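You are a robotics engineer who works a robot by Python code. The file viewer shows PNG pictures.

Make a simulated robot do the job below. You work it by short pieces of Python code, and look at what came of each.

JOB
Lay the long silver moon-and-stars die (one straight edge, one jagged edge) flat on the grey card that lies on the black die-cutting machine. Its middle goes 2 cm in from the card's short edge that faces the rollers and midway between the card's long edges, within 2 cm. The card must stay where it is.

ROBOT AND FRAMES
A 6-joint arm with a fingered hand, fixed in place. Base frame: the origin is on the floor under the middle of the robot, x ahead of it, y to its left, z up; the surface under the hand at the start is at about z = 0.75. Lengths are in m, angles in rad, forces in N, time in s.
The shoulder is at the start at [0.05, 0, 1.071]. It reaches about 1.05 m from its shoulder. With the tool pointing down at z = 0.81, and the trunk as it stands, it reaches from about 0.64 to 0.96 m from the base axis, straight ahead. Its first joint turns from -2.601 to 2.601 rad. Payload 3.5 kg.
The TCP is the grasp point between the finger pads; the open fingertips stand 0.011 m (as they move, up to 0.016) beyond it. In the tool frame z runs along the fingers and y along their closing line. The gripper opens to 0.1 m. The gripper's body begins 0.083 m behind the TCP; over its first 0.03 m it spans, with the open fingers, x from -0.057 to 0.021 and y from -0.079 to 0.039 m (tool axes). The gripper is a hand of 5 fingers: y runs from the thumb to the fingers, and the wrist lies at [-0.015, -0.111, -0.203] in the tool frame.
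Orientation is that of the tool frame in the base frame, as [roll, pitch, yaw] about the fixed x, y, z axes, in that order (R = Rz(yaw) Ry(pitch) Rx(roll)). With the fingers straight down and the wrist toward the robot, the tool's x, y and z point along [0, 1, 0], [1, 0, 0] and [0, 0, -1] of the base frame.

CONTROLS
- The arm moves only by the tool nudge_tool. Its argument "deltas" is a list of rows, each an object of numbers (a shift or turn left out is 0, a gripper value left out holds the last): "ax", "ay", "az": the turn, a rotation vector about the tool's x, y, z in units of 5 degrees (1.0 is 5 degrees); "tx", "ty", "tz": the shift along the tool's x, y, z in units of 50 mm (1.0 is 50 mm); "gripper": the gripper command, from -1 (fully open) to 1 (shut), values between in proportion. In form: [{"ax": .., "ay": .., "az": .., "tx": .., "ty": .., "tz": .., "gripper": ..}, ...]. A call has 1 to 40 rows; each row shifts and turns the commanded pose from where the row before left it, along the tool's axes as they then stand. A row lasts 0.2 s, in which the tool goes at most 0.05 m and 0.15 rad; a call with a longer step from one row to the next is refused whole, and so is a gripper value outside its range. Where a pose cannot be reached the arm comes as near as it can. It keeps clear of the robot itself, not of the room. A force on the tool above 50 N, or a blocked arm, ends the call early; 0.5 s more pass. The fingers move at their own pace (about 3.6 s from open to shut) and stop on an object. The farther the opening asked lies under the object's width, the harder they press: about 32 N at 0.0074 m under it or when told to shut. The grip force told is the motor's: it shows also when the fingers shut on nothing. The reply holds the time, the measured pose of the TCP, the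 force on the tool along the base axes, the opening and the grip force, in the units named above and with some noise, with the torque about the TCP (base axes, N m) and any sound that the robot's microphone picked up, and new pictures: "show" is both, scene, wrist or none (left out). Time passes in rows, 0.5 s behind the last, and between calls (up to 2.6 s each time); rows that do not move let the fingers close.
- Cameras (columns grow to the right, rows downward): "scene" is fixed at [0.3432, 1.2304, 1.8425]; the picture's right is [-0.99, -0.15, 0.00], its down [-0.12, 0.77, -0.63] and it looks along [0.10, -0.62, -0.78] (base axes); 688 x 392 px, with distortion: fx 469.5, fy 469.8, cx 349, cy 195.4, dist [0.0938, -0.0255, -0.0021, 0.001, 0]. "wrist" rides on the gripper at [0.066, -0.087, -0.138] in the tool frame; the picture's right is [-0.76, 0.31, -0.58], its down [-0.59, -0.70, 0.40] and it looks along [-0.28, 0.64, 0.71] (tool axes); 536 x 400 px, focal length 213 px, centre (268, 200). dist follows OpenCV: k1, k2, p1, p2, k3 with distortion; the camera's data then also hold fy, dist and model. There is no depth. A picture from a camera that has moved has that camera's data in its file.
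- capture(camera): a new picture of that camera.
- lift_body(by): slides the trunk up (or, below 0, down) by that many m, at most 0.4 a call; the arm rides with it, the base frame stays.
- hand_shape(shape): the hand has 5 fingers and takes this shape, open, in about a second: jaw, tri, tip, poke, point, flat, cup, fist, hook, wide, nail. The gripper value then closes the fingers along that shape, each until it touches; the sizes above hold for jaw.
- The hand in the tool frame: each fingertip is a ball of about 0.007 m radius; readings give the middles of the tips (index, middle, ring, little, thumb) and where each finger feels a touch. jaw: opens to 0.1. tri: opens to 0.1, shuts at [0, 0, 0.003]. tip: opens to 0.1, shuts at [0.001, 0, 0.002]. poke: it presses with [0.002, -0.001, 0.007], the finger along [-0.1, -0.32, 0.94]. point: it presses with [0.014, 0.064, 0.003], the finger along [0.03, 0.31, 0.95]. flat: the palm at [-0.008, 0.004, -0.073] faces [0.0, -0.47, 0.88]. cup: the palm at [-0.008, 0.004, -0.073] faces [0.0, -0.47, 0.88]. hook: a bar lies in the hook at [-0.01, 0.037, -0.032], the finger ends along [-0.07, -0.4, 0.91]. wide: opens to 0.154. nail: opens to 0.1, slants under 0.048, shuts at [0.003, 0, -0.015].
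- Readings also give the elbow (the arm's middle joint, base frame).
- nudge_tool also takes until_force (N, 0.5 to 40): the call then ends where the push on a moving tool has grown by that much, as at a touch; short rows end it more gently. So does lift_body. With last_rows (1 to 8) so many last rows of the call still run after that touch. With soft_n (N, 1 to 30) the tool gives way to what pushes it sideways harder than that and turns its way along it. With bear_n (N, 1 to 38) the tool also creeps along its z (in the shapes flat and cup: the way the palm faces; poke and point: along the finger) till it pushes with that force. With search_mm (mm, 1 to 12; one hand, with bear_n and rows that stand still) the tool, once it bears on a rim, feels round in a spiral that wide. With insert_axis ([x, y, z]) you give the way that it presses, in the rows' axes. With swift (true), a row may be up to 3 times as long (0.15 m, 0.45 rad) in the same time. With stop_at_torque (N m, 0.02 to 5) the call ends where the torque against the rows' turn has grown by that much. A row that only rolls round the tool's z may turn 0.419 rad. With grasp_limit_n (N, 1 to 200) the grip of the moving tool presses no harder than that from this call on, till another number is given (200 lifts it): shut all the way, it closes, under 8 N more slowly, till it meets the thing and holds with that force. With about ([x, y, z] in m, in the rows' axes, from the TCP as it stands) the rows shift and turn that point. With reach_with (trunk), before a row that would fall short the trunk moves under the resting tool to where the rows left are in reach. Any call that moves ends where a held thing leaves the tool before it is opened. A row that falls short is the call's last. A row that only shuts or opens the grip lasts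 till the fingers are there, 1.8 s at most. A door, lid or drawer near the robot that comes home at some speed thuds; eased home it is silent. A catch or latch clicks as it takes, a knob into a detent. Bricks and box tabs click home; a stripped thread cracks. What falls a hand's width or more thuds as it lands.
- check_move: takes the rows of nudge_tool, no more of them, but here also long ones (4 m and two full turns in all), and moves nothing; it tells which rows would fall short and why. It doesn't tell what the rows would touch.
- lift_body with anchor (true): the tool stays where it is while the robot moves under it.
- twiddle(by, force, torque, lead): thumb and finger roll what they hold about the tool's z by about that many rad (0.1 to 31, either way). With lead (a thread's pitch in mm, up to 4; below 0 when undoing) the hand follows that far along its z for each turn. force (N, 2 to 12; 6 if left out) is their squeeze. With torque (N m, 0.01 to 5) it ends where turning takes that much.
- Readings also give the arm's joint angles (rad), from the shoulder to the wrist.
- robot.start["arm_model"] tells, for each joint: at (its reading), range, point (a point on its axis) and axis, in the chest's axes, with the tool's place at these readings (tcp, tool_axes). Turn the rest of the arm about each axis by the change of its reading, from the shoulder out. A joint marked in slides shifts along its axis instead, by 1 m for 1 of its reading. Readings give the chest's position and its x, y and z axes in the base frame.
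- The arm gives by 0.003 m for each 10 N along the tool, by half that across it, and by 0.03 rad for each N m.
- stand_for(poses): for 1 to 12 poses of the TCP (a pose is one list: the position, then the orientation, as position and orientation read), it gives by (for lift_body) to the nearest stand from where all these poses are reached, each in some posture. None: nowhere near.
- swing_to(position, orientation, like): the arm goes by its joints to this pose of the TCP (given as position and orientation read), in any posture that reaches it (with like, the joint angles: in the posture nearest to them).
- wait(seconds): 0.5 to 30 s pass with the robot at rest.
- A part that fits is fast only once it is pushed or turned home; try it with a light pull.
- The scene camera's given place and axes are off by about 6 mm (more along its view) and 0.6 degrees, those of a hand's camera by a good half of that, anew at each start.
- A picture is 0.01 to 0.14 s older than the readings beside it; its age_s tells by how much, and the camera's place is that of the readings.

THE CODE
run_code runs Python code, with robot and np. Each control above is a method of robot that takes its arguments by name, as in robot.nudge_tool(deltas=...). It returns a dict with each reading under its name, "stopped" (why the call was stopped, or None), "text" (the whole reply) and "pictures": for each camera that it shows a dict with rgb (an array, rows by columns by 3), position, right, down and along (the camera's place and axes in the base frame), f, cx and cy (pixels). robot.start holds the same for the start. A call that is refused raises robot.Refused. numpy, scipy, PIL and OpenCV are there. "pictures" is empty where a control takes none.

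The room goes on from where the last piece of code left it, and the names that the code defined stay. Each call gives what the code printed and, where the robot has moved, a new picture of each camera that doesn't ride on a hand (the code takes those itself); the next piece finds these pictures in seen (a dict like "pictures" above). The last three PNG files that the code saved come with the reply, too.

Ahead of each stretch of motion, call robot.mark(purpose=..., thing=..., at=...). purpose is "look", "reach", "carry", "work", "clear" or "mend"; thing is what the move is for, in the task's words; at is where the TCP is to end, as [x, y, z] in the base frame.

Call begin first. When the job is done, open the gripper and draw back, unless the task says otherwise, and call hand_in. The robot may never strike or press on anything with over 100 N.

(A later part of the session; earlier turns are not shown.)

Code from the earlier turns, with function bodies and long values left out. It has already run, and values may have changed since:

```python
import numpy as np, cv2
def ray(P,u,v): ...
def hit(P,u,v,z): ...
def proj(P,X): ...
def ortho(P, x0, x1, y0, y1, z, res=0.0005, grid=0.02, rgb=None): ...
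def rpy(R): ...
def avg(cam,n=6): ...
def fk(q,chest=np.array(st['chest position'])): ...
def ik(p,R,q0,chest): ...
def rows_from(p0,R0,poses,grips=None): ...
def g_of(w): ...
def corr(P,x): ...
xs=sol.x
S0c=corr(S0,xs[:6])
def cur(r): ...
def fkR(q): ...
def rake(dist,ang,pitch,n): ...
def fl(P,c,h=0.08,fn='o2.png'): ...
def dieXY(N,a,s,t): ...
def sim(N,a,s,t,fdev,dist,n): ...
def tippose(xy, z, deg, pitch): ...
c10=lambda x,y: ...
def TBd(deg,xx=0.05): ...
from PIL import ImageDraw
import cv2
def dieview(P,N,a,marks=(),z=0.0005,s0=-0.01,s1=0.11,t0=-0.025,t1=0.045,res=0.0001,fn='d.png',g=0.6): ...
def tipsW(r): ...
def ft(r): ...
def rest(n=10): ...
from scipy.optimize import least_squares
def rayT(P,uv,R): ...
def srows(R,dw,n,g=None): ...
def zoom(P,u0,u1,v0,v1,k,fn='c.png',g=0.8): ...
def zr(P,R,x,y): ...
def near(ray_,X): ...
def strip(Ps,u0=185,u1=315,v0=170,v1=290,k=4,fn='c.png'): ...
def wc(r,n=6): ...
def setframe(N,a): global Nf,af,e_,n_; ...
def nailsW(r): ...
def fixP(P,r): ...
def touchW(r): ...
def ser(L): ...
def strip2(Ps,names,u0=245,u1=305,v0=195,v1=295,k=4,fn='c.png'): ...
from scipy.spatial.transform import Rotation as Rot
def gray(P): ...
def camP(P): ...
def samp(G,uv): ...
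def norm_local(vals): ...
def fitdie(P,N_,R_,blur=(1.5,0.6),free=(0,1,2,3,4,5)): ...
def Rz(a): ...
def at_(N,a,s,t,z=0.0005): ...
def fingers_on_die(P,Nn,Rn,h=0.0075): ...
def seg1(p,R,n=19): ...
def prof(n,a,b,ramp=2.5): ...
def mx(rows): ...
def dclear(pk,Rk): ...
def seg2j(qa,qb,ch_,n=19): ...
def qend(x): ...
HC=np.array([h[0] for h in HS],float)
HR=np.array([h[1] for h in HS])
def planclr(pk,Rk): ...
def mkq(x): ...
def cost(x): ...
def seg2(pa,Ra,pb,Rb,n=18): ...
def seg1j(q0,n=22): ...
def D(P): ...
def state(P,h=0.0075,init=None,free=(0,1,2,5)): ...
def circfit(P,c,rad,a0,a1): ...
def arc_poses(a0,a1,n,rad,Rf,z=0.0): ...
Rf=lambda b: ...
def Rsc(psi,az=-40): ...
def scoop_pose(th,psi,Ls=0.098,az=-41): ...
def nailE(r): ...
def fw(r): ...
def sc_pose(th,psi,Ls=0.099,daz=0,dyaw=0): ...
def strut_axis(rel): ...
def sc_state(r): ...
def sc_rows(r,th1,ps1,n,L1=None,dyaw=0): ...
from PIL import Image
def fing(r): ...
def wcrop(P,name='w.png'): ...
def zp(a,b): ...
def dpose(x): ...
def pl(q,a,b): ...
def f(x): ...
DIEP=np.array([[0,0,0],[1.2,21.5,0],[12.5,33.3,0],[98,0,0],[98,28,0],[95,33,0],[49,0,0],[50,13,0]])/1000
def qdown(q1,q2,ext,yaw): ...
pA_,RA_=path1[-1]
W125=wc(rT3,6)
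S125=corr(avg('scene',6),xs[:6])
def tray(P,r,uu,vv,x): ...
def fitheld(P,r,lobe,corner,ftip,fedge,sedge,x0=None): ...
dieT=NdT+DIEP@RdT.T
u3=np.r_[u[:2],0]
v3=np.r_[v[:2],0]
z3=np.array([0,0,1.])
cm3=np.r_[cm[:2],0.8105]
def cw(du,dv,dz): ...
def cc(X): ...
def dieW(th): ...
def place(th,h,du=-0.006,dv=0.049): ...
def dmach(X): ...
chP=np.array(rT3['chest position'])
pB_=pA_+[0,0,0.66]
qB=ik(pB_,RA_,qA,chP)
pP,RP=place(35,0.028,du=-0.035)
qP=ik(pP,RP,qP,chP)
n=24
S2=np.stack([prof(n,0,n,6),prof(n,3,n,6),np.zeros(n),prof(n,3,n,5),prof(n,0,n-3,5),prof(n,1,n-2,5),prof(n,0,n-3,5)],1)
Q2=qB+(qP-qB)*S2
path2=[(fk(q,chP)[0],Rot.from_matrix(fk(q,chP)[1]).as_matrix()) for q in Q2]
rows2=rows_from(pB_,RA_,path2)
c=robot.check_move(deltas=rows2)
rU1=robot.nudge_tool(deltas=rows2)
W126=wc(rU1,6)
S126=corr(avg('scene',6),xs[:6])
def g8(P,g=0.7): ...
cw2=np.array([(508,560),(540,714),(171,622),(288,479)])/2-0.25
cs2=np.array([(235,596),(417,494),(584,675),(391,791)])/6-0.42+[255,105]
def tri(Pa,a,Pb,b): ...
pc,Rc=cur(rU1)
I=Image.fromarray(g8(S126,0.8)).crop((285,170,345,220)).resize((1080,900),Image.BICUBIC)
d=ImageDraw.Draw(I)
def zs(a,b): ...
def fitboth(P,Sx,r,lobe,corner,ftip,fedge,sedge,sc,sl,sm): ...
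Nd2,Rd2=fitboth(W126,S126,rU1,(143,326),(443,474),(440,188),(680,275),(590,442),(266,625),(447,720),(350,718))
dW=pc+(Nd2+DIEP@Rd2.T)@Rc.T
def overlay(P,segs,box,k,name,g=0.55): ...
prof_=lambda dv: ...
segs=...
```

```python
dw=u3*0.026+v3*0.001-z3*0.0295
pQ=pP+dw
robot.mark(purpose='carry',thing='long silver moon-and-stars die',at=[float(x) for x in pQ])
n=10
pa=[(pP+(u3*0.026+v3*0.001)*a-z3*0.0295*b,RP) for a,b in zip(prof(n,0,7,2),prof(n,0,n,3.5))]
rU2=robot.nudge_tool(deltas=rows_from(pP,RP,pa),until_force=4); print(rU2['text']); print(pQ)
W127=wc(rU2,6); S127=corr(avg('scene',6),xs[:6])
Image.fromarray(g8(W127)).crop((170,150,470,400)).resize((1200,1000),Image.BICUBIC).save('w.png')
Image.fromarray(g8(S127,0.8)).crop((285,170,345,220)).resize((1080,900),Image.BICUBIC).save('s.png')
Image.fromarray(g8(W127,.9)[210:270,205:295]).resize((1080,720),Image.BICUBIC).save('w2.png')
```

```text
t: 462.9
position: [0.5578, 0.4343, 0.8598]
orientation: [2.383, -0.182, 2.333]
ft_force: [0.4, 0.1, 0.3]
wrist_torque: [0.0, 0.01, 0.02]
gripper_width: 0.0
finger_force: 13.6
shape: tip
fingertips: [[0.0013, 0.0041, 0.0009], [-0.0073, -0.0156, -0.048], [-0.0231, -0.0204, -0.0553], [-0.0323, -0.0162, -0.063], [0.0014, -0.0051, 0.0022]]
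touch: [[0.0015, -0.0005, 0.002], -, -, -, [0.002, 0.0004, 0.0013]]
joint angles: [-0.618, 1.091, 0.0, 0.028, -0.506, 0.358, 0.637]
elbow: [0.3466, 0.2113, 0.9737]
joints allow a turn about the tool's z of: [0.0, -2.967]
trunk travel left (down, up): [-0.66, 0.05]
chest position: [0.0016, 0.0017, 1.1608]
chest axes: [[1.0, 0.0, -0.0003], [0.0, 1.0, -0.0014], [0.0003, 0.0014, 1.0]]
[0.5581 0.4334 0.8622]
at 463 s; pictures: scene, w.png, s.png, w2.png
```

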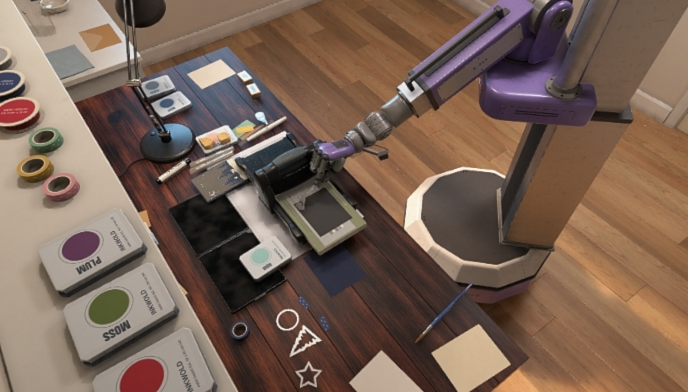

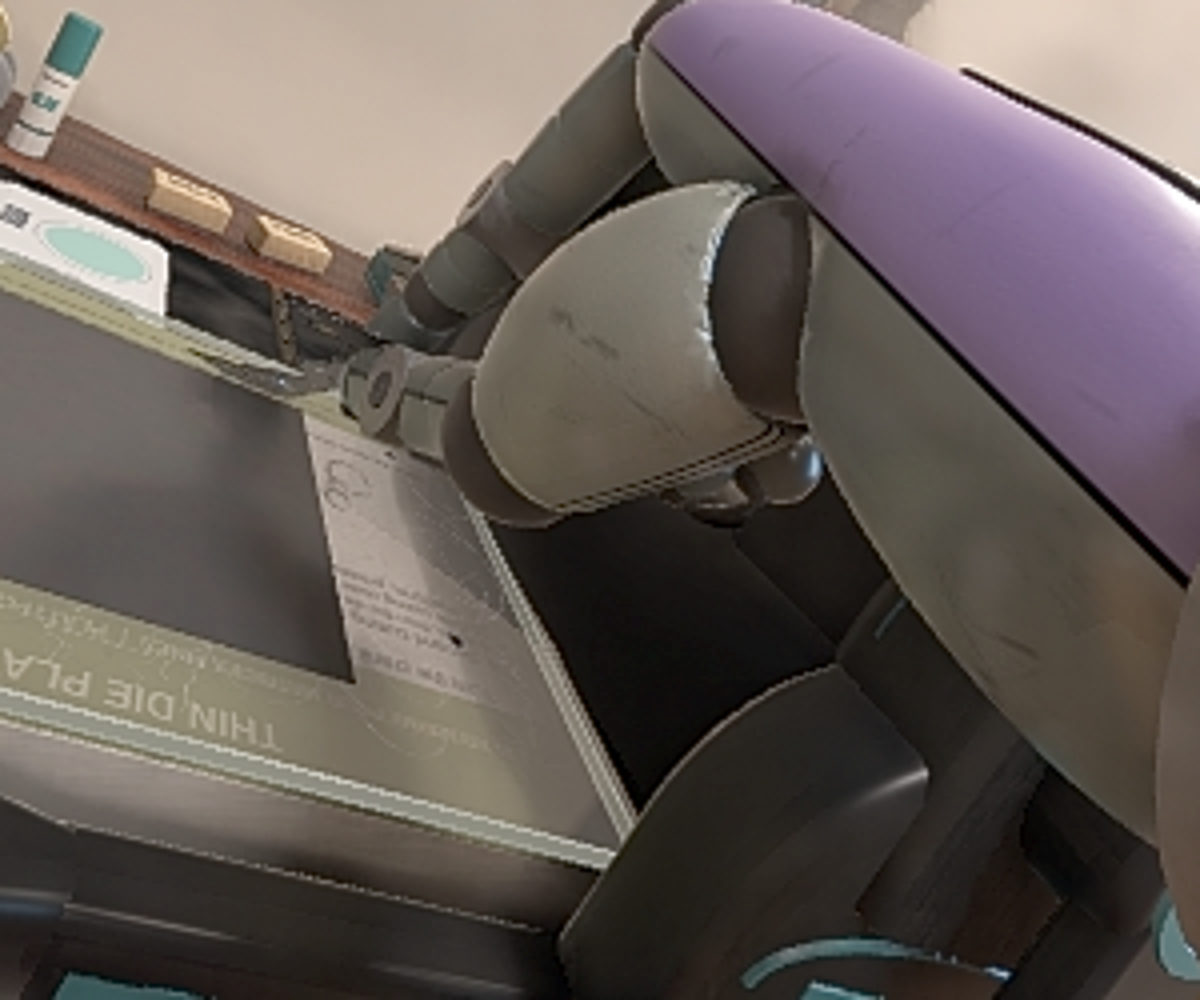

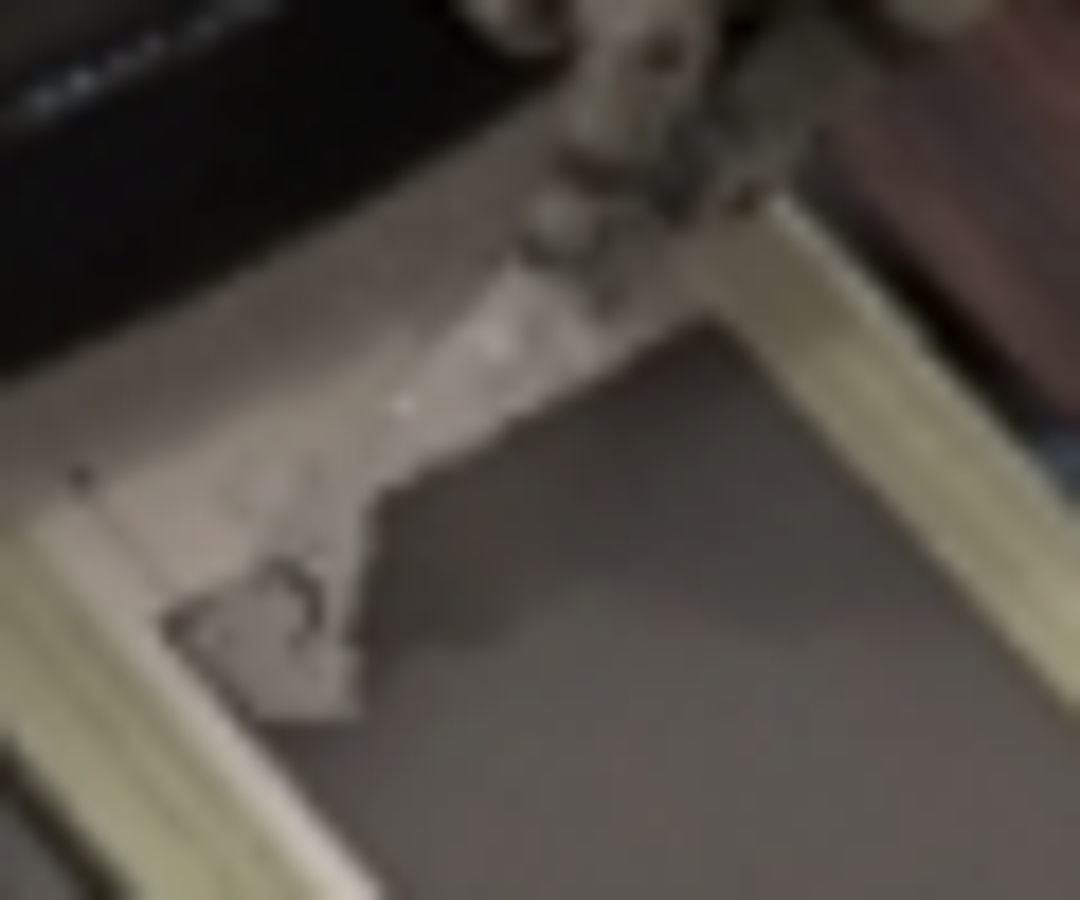

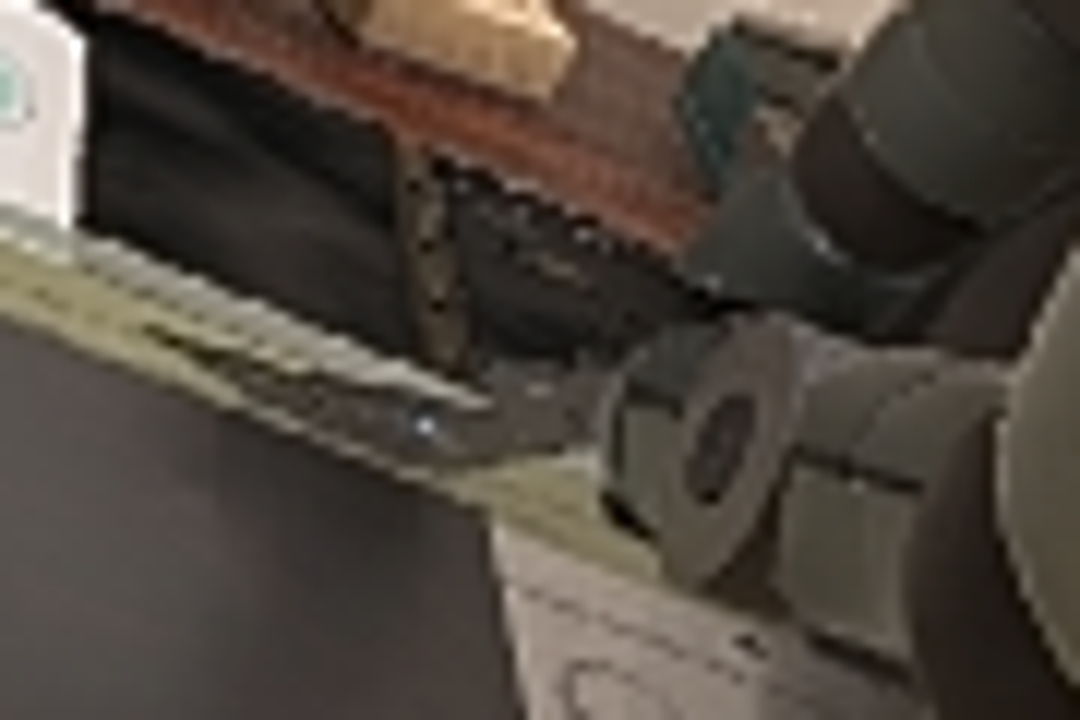

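```python
rU3=robot.nudge_tool(deltas=[{'gripper':g_of(0.02)},{'gripper':g_of(0.02)}]); print(rU3['text'])
def look(r):
    W=wc(r,6); Sx=corr(avg('scene',6),xs[:6])
    Image.fromarray(g8(W)).crop((130,150,430,400)).resize((1200,1000),Image.BICUBIC).save('w.png')
    Image.fromarray(g8(Sx,0.8)).crop((280,160,352,220)).resize((1080,900),Image.BICUBIC).save('s.png')
    return W,Sx
W128,S128=look(rU3)
```

```text
t: 464.9
position: [0.5579, 0.4344, 0.8599]
orientation: [2.383, -0.182, 2.333]
ft_force: [-0.1, 0.6, -0.6]
mean force: [0.03, 0.05, 0.11]
wrist_torque: [0.02, -0.03, -0.02]
gripper_width: 0.0199
finger_force: 0.0
shape: tip
fingertips: [[0.0002, 0.0172, 0.0041], [-0.0077, -0.0121, -0.0333], [-0.0228, -0.0154, -0.0407], [-0.0332, -0.0162, -0.0489], [0.0003, -0.0179, 0.003]]
joint angles: [-0.62, 1.093, 0.0, 0.028, -0.506, 0.358, 0.637]
elbow: [0.3466, 0.2113, 0.9737]
joints allow a turn about the tool's z of: [0.0, -2.967]
trunk travel left (down, up): [-0.66, 0.05]
chest position: [0.0016, 0.0017, 1.1608]
chest axes: [[1.0, 0.0, -0.0003], [0.0, 1.0, -0.0014], [0.0003, 0.0014, 1.0]]
at 465 s; pictures: scene, w.png, s.png
```

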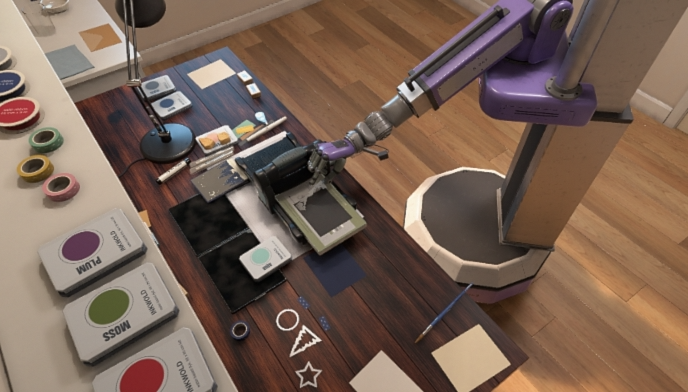

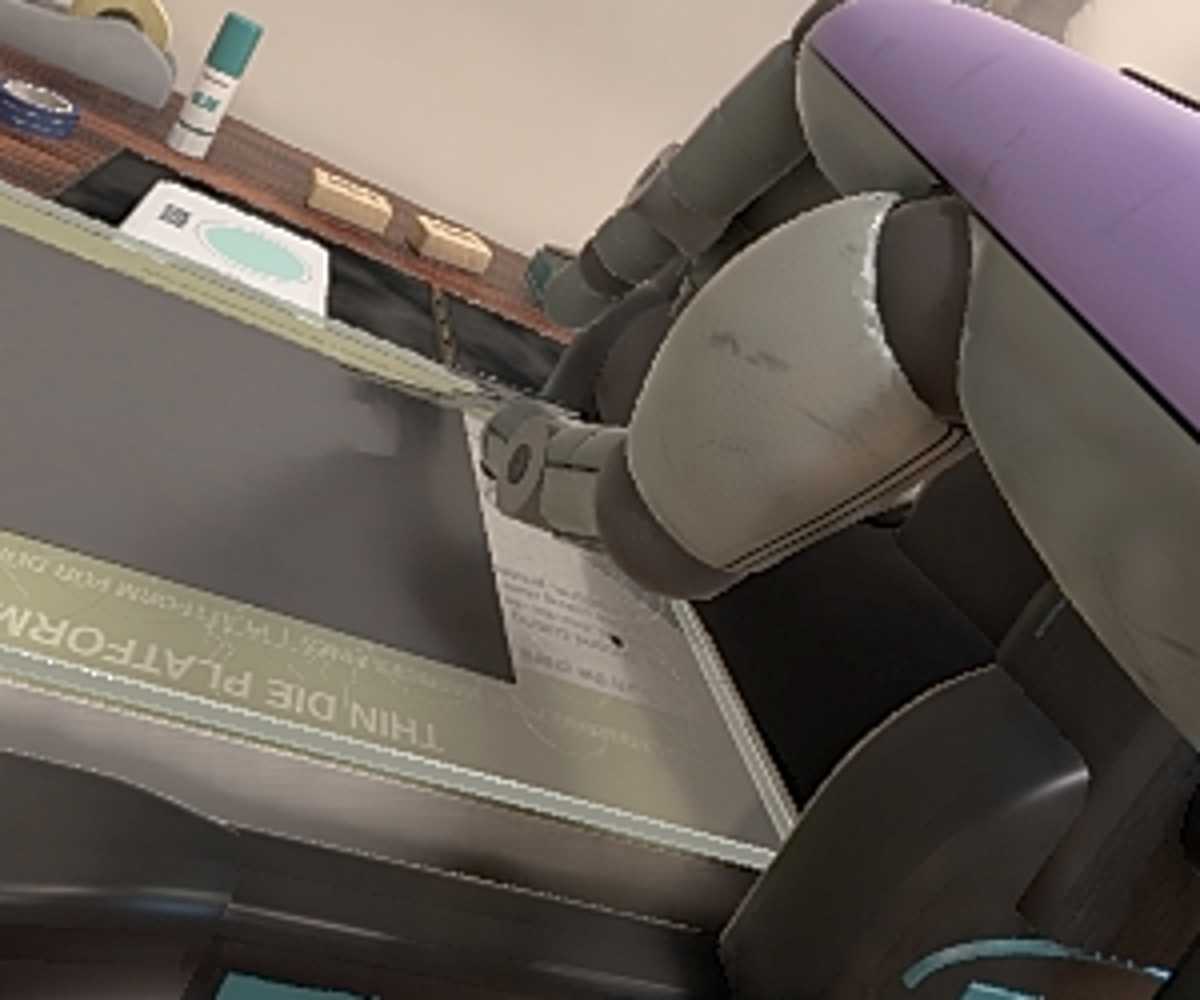

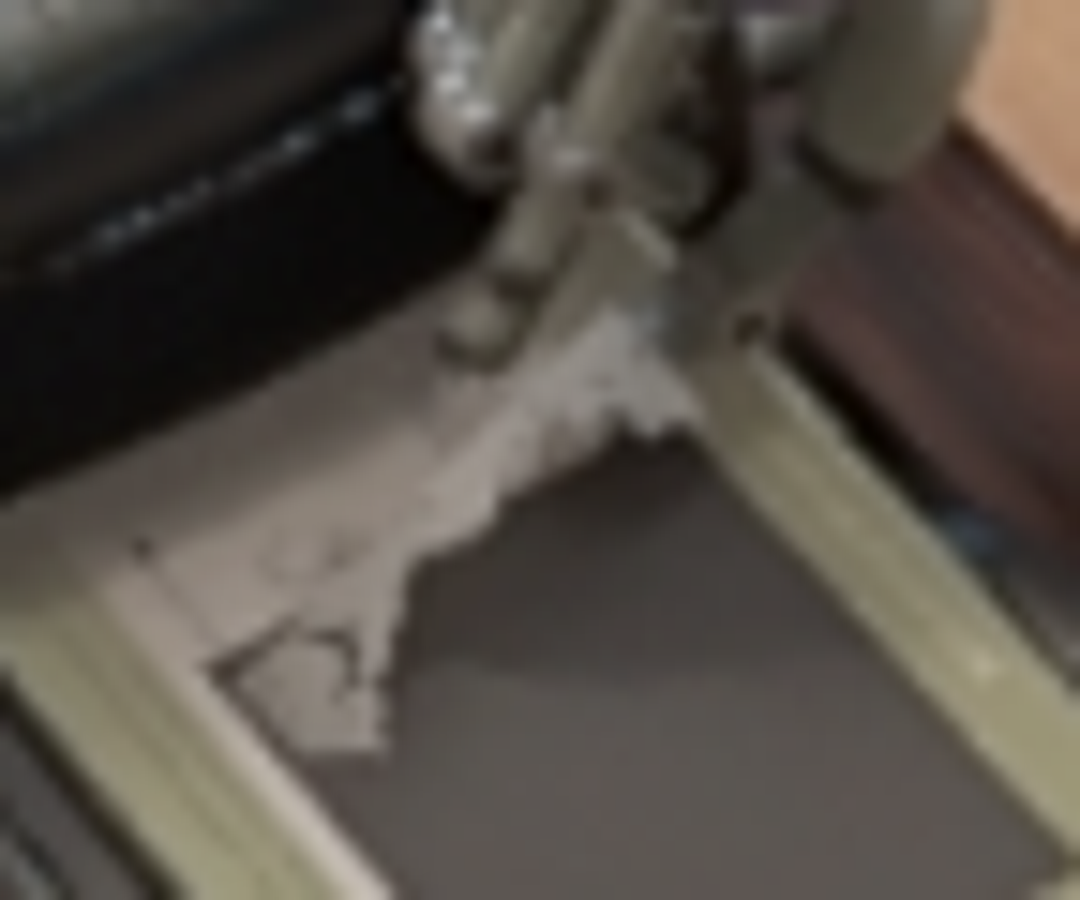

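```python
def zs2(a,b): return np.array([280+a/15-.5,160+b/15-.5])
for a in [(228,683),(300,750),(203,670)]: print(cc(hit(S128,*zs2(*a),0.8105)))
pm,Rm=cur(rU3); thT=np.array([0.0003,-0.0179,0.003]); Bm=cc(pm+Rm@thT); print('ball',Bm)
Fv=0.0465; rb=0.0072; Ld=0.098
dd=np.hypot(Fv-Bm[1],Bm[2]); ell=np.sqrt(dd**2-rb**2); print('ell',ell,'slope',np.degrees(np.arctan2(Bm[2],Fv-Bm[1])+np.arcsin(rb/dd)))
pitch0=np.degrees(np.arctan2(-(RP[:,2]@z3),RP[:,2]@v3)); print(pitch0)
from scipy.optimize import brentq
th0=np.arctan2(Bm[2],Fv-Bm[1])+np.arcsin(rb/dd); ps0=np.radians(pitch0-33)
ov=Ld-(ell+rb*(th0-ps0)); print('overlap',ov)
def ballx(h,pitch):
    ps=np.radians(pitch-33)
    th=brentq(lambda t:(ell+rb*((ps-ps0)-(t-th0)))*np.sin(t)-rb*np.cos(t)-h,0,1)
    if th>ps: return (ell+rb*((ps-ps0)-(th-th0)))*np.cos(th)+rb*np.sin(th),th
    Ez=h+rb*np.cos(ps)+ov*np.sin(ps); th=np.arcsin(Ez/Ld); return Ld*np.cos(th)+rb*np.sin(ps)-ov*np.cos(ps),th
HM=np.array([[-.047,.012,-.045,.009],[-.048,.015,-.075,.01],[-.045,-.005,-.095,.013],[-.042,-.03,-.115,.014],[-.028,.02,-.035,.009],[-.015,-.065,-.145,.042],[-.015,-.111,-.203,.06]])
PM=np.array([(0.045,-0.03),(0.045,0.02),(0.053,0.044),(0.06,0.05),(0.066,0.09),(0.075,0.11),(0.1,0.11)]); PMd=np.vstack([np.linspace(a,b,15) for a,b in zip(PM[:-1],PM[1:])])
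def cl2(p,R): 
    c=cc(p+HM[:,:3]@R.T); return np.array([np.min(np.linalg.norm(PMd-x[[0,2]],axis=1)) for x in c])-HM[:,3]
n=22
Bc=pQ+RP@thT; x0_=ballx(Bm[2],pitch0)[0]
ws=0.02+0.0032*np.clip(np.arange(1,n+1)-7,0,12)
path3=[]
for a,b,c_,w in zip(prof(n,0,n,4),prof(n,0,n-4,4),prof(n,4,n,4),ws):
    pitch=pitch0+(82-pitch0)*a; h=Bm[2]+(0.0135-Bm[2])*b
    x,th=ballx(h,pitch)
    R=(Rot.from_rotvec(z3*np.radians(8)*c_)*Rot.from_rotvec(-v3*np.radians(4)*a)*Rot.from_rotvec(-u3*np.radians(pitch-pitch0))*Rot.from_matrix(RP)).as_matrix()
    B=Bc-v3*(x-x0_)+z3*(h-Bm[2]); p=B-R@(thT+[0,-(w-0.02)/2,0]); path3.append((p,R))
    pa_=p+(pm-pQ); ix=cc(pa_+R@np.array([0,w/2+.007,.004]))
    print('%.0f w %.3f slope %.1f'%(np.degrees(np.arcsin(-R[2,2])),w,np.degrees(th)),cc(B+pm-pQ),'index',ix,'gap %.3f'%(ix[2]-(Fv-ix[1])*np.tan(th)),cl2(pa_,R).round(3))
rows3=rows_from(pQ,RP,path3,g_of(ws)); print(mx(rows3),robot.check_move(deltas=rows3)['text'])
```

```text
[-0.005   0.0497  0.    ]
[-0.0257  0.0474  0.    ]
[0.0002 0.0518 0.    ]
ball [-0.0162 -0.0349  0.0352]
ell 0.08843628020580888 slope 28.02933312165496
45.99585278047195
overlap 0.007674556938281243
46 w 0.020 slope 27.9 [-0.0163 -0.0351  0.035 ] index [-0.0108 -0.0091  0.0577] gap 0.028 [0.015 0.015 0.016 0.018 0.034 0.018 0.004]
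47 w 0.020 slope 27.4 [-0.0163 -0.0355  0.0345] index [-0.0109 -0.0092  0.0568] gap 0.028 [0.015 0.015 0.016 0.019 0.034 0.019 0.005]
48 w 0.020 slope 26.7 [-0.0163 -0.0362  0.0335] index [-0.0109 -0.0094  0.0553] gap 0.027 [0.015 0.015 0.017 0.019 0.034 0.019 0.007]
50 w 0.020 slope 25.6 [-0.0163 -0.0371  0.0321] index [-0.011  -0.0097  0.0531] gap 0.026 [0.015 0.015 0.017 0.02  0.034 0.021 0.009]
52 w 0.020 slope 24.5 [-0.0163 -0.0381  0.0306] index [-0.0111 -0.0099  0.0506] gap 0.025 [0.015 0.015 0.018 0.021 0.034 0.022 0.012]
54 w 0.020 slope 23.3 [-0.0163 -0.0391  0.029 ] index [-0.0113 -0.0102  0.0481] gap 0.024 [0.015 0.015 0.018 0.022 0.034 0.023 0.014]
56 w 0.020 slope 22.2 [-0.0163 -0.04    0.0275] index [-0.0115 -0.0105  0.0455] gap 0.022 [0.015 0.015 0.018 0.022 0.034 0.024 0.016]
58 w 0.023 slope 21.3 [-0.0163 -0.0409  0.0259] index [-0.0114 -0.008   0.0446] gap 0.023 [0.015 0.015 0.018 0.023 0.034 0.025 0.017]
60 w 0.026 slope 20.5 [-0.0163 -0.0418  0.0244] index [-0.0115 -0.0054  0.0434] gap 0.024 [0.015 0.015 0.019 0.023 0.034 0.025 0.02 ]
62 w 0.030 slope 19.6 [-0.0163 -0.0426  0.0228] index [-0.0116 -0.0028  0.0421] gap 0.025 [0.015 0.015 0.019 0.024 0.034 0.026 0.022]
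64 w 0.033 slope 18.7 [-0.0163 -0.0435  0.0213] index [-0.0117 -0.0001  0.0405] gap 0.025 [0.015 0.015 0.019 0.024 0.033 0.027 0.025]
66 w 0.036 slope 17.8 [-0.0163 -0.0443  0.0197] index [-0.012   0.0027  0.0387] gap 0.025 [0.016 0.016 0.019 0.025 0.033 0.028 0.028]
68 w 0.039 slope 16.9 [-0.0163 -0.0451  0.0182] index [-0.0123  0.0055  0.0367] gap 0.024 [0.016 0.016 0.02  0.025 0.032 0.029 0.031]
70 w 0.042 slope 16.0 [-0.0163 -0.0459  0.0166] index [-0.0126  0.0084  0.0345] gap 0.024 [0.016 0.016 0.02  0.026 0.032 0.03  0.034]
72 w 0.046 slope 15.2 [-0.0163 -0.0467  0.0153] index [-0.013   0.0113  0.0322] gap 0.023 [0.016 0.016 0.02  0.026 0.031 0.031 0.037]
74 w 0.049 slope 14.6 [-0.0163 -0.0473  0.0143] index [-0.0135  0.0144  0.0301] gap 0.022 [0.017 0.016 0.021 0.027 0.031 0.032 0.041]
76 w 0.052 slope 14.3 [-0.0163 -0.0478  0.0137] index [-0.014   0.0175  0.0282] gap 0.021 [0.017 0.017 0.021 0.028 0.031 0.033 0.044]
78 w 0.055 slope 14.2 [-0.0163 -0.0482  0.0135] index [-0.0145  0.0207  0.0264] gap 0.020 [0.018 0.018 0.022 0.029 0.031 0.035 0.048]
79 w 0.058 slope 14.2 [-0.0163 -0.0485  0.0135] index [-0.015   0.0239  0.0249] gap 0.019 [0.018 0.018 0.023 0.03  0.031 0.037 0.052]
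81 w 0.058 slope 14.2 [-0.0163 -0.0487  0.0135] index [-0.0155  0.0239  0.0234] gap 0.018 [0.018 0.019 0.024 0.031 0.031 0.038 0.054]
81 w 0.058 slope 14.2 [-0.0163 -0.0489  0.0135] index [-0.0157  0.0239  0.0224] gap 0.017 [0.019 0.019 0.024 0.031 0.031 0.039 0.055]
82 w 0.058 slope 14.2 [-0.0163 -0.0489  0.0135] index [-0.0158  0.0239  0.0221] gap 0.016 [0.019 0.019 0.024 0.032 0.032 0.039 0.056]
(np.float64(0.043939986784175954), np.float64(0.03627419171413687)) every row is in reach
fingertips at the last pose, as now bent (base frame): [[0.577, 0.457, 0.83], [0.561, 0.426, 0.862], [0.568, 0.412, 0.869], [0.575, 0.404, 0.876], [0.553, 0.432, 0.826]]
at 465 s; pictures: scene
```

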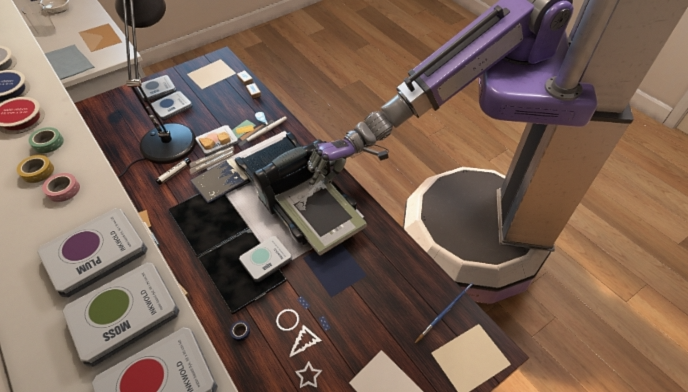

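```python
robot.mark(purpose='carry',thing='long silver moon-and-stars die',at=[float(x) for x in path3[-1][0]])
rU4=robot.nudge_tool(deltas=rows3,until_force=3); print(rU4['text']); print(path3[-1][0],rpy(path3[-1][1]))
print(cc(tipsW(rU4)))
W129,S129=look(rU4)
```

```text
t: 469.7
position: [0.5647, 0.4446, 0.8325]
orientation: [3.008, -0.065, 2.367]
ft_force: [-0.7, -0.4, -0.7]
wrist_torque: [0.0, 0.02, 0.02]
gripper_width: 0.0587
finger_force: 0.1
shape: tip
fingertips: [[-0.0004, 0.0377, 0.0042], [-0.008, -0.0109, -0.0324], [-0.0228, -0.0154, -0.0407], [-0.0335, -0.0158, -0.0478], [-0.0004, -0.0364, 0.0032]]
joint angles: [-0.641, 1.312, 0.0, 0.086, -2.845, 0.562, 2.822]
elbow: [0.4091, 0.2707, 1.0439]
joints allow a turn about the tool's z of: [0.0, -2.618]
trunk travel left (down, up): [-0.66, 0.05]
chest position: [0.0018, 0.0019, 1.1608]
chest axes: [[1.0, 0.0, -0.0005], [0.0, 1.0, -0.0015], [0.0005, 0.0015, 1.0]]
[0.5643 0.4435 0.8341] [3.010096305797937, -0.06275179659665997, 2.366580612384123]
[[-0.015   0.0259  0.0228]
 [-0.0152 -0.0477  0.014 ]]
at 470 s; pictures: scene, w.png, s.png
```

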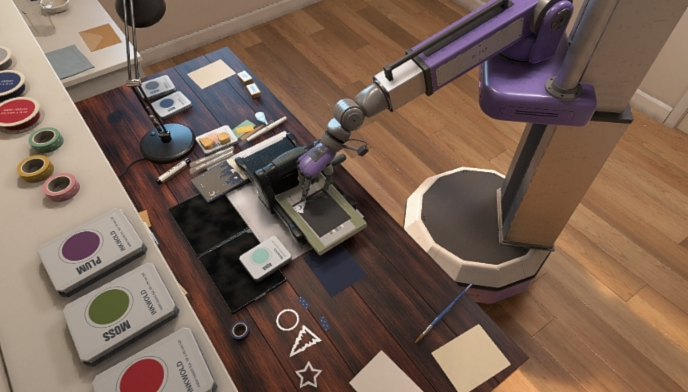

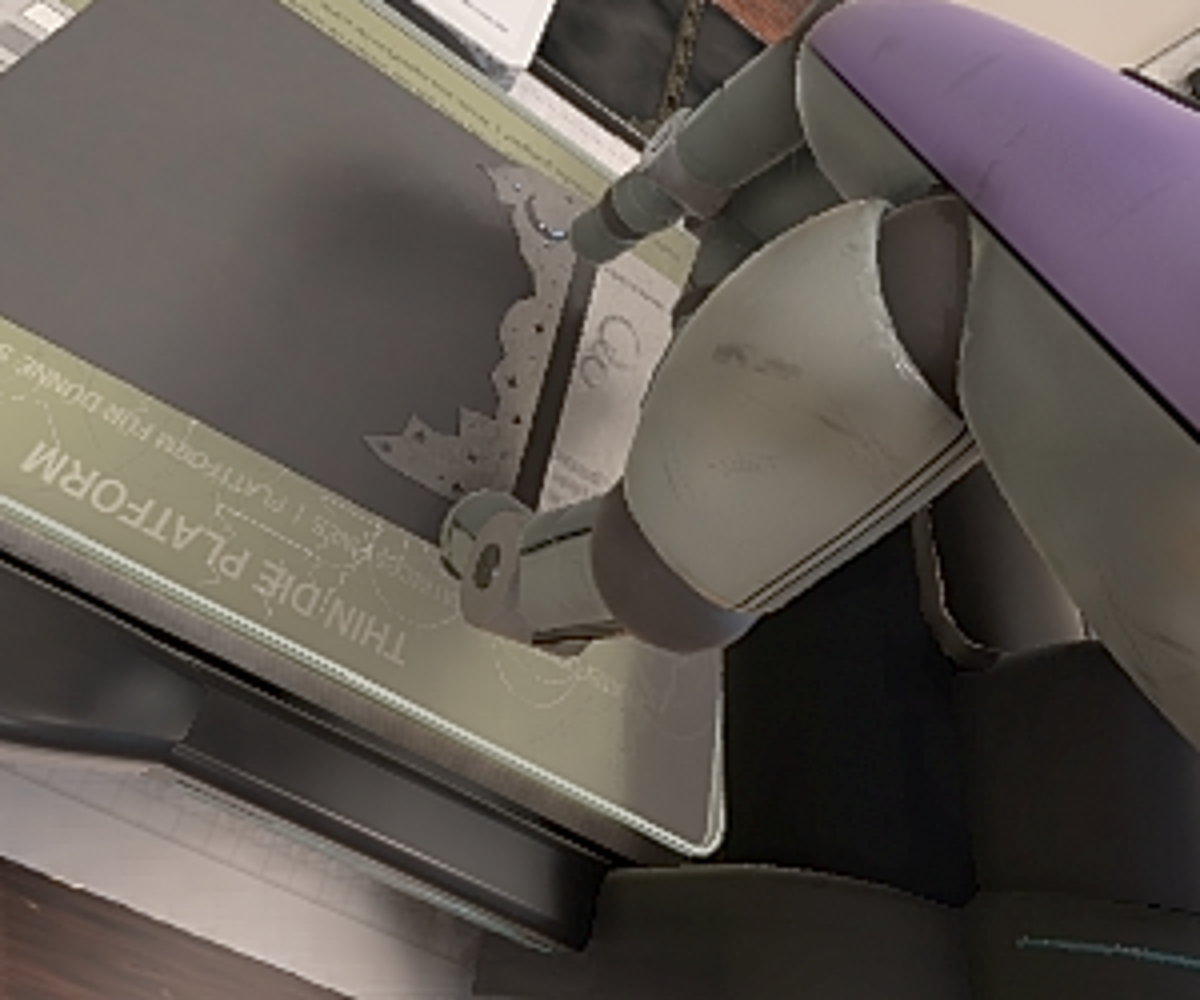

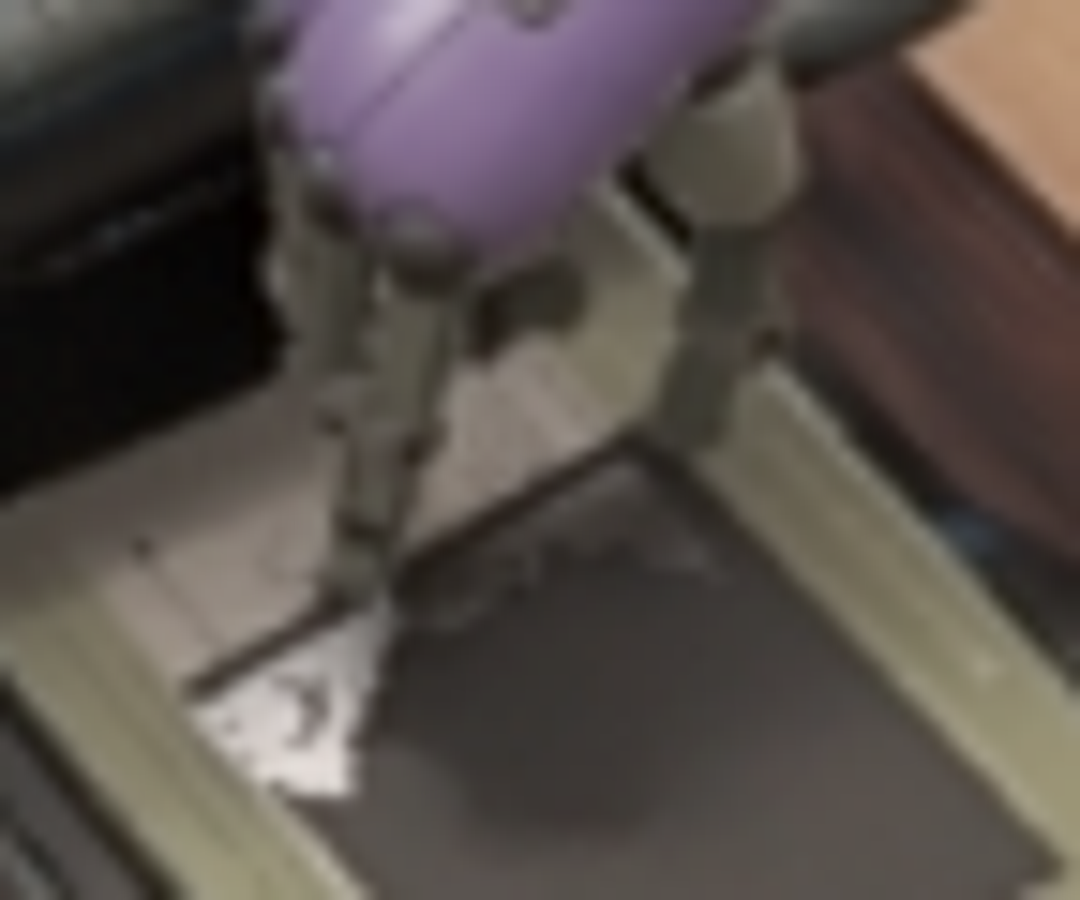

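```python
def cview(P,z=0,k=6,g=0.8,box=(-0.15,0.05,-0.09,0.09)):
    du=np.arange(box[1],box[0],-0.001/k); dv=np.arange(box[3],box[2],-0.001/k); V_,U_=np.meshgrid(dv,du)
    X=cm3+U_.ravel()[:,None]*u3+V_.ravel()[:,None]*v3+z*z3
    uv=proj(P,X).astype(np.float32)
    I=Image.fromarray(cv2.remap(g8(P,g),uv[:,0].reshape(U_.shape),uv[:,1].reshape(U_.shape),cv2.INTER_CUBIC)); d=ImageDraw.Draw(I,'RGBA')
    f=lambda a,b:((box[3]-b)*1000*k,(box[1]-a)*1000*k)
    C=cc(np.c_[[(0.6202,0.4794),(0.5479,0.4055),(0.4529,0.4987),(0.5263,0.5729),(0.6202,0.4794)],np.full(5,.8105)])
    d.line([f(a,b) for a,b,_ in C],fill=(255,0,0,160))
    x,y=f(-0.02,0); d.ellipse([x-20*k,y-20*k,x+20*k,y+20*k],outline=(0,255,0,160)); d.line([x-6,y,x+6,y],fill='lime'); d.line([x,y-6,x,y+6],fill='lime')
    return I
cview(S125,k=5).save('a.png'); cview(S129,k=5).save('b.png'); cview(W129,k=5).save('c.png')
```

```text
at 470 s; pictures: a.png, b.png, c.png
```

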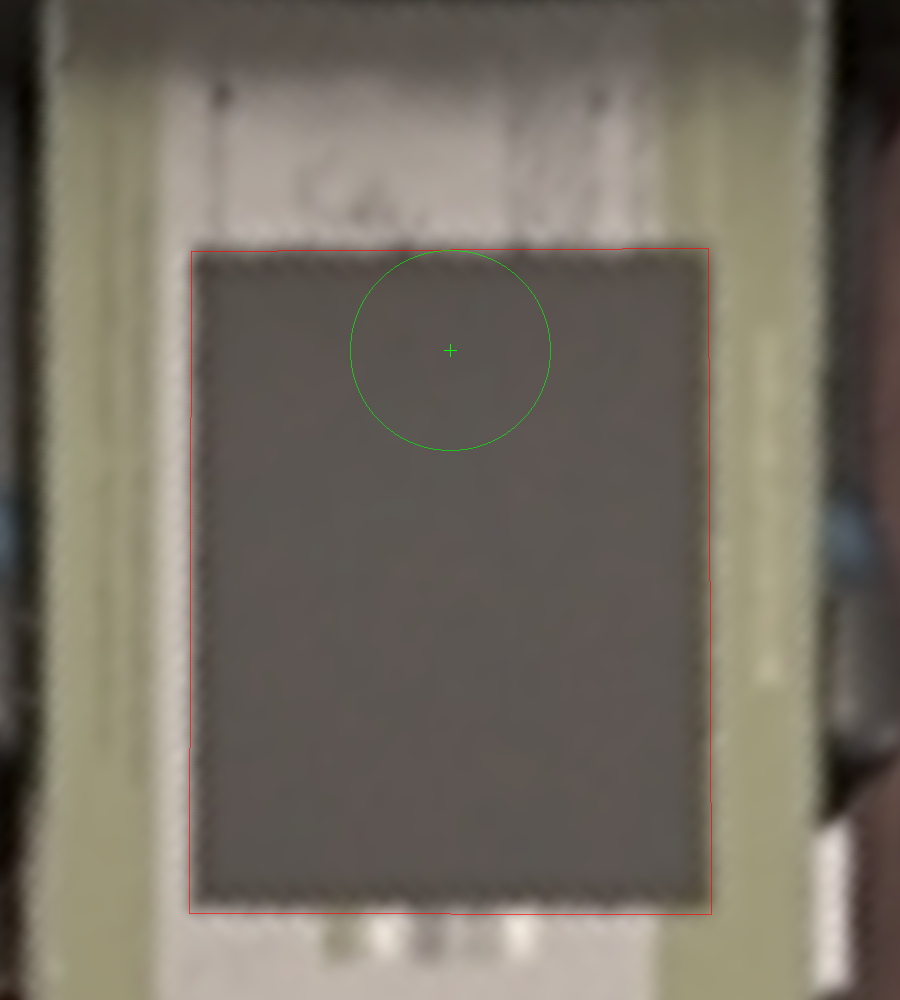

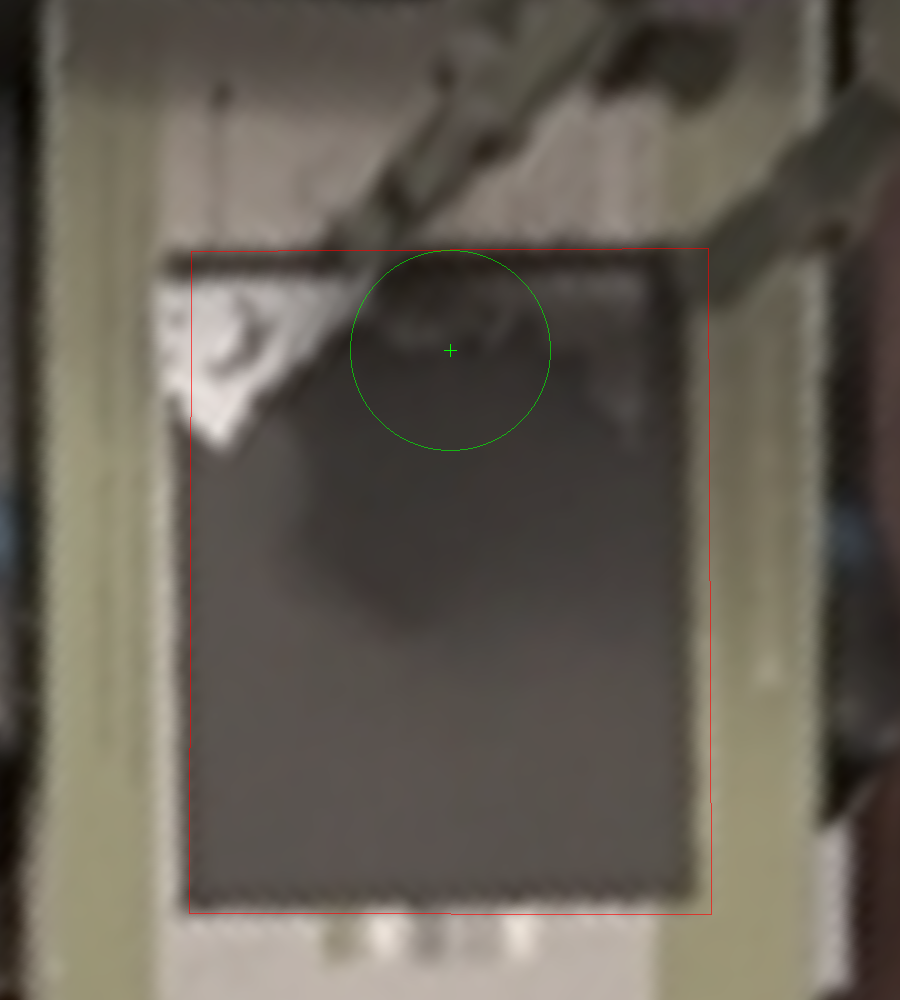

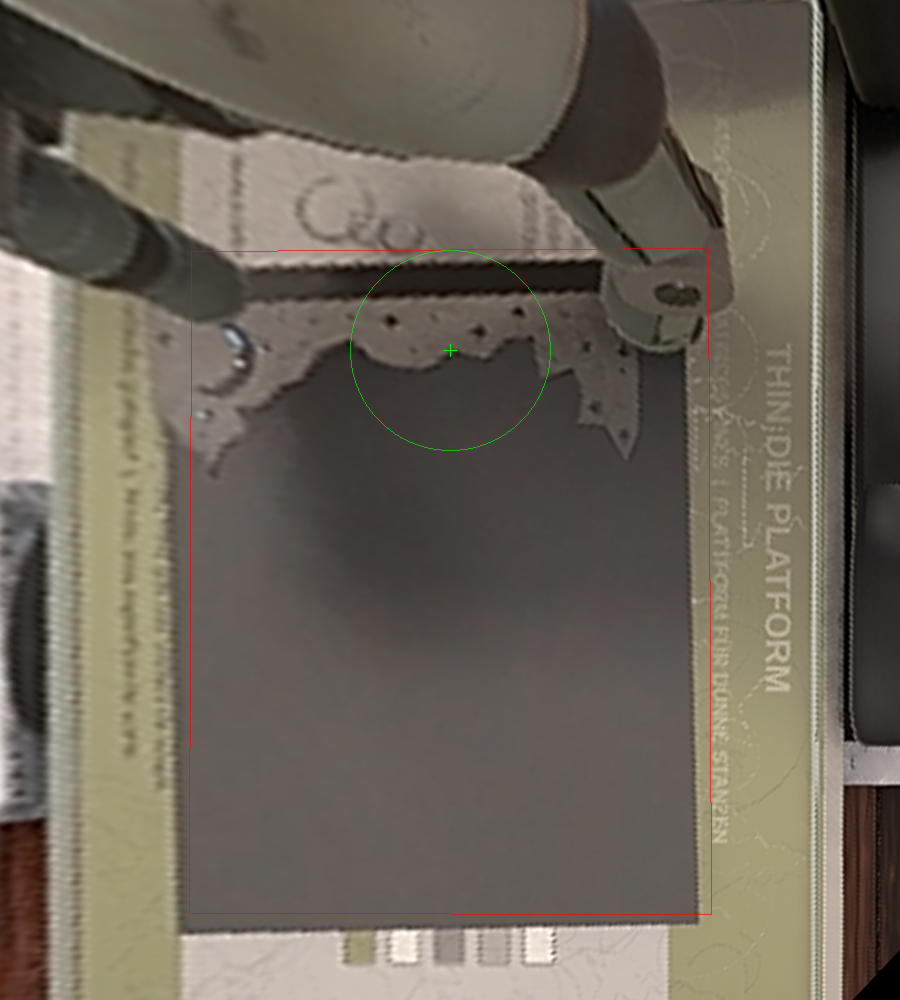

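```python
ortho(S0c,0.05,0.40,0.55,0.92,0.755,0.0004,0.05,g8(S0c,.7)).save('a.png')
ortho(S129,0.05,0.40,0.55,0.92,0.755,0.0004,0.05,g8(S129,.7)).save('b.png')
ortho(W125,0.05,0.40,0.55,0.92,0.755,0.0004,0.05,g8(W125,.7)).save('c.png')
```

```text
at 470 s; pictures: a.png, b.png, c.png
```

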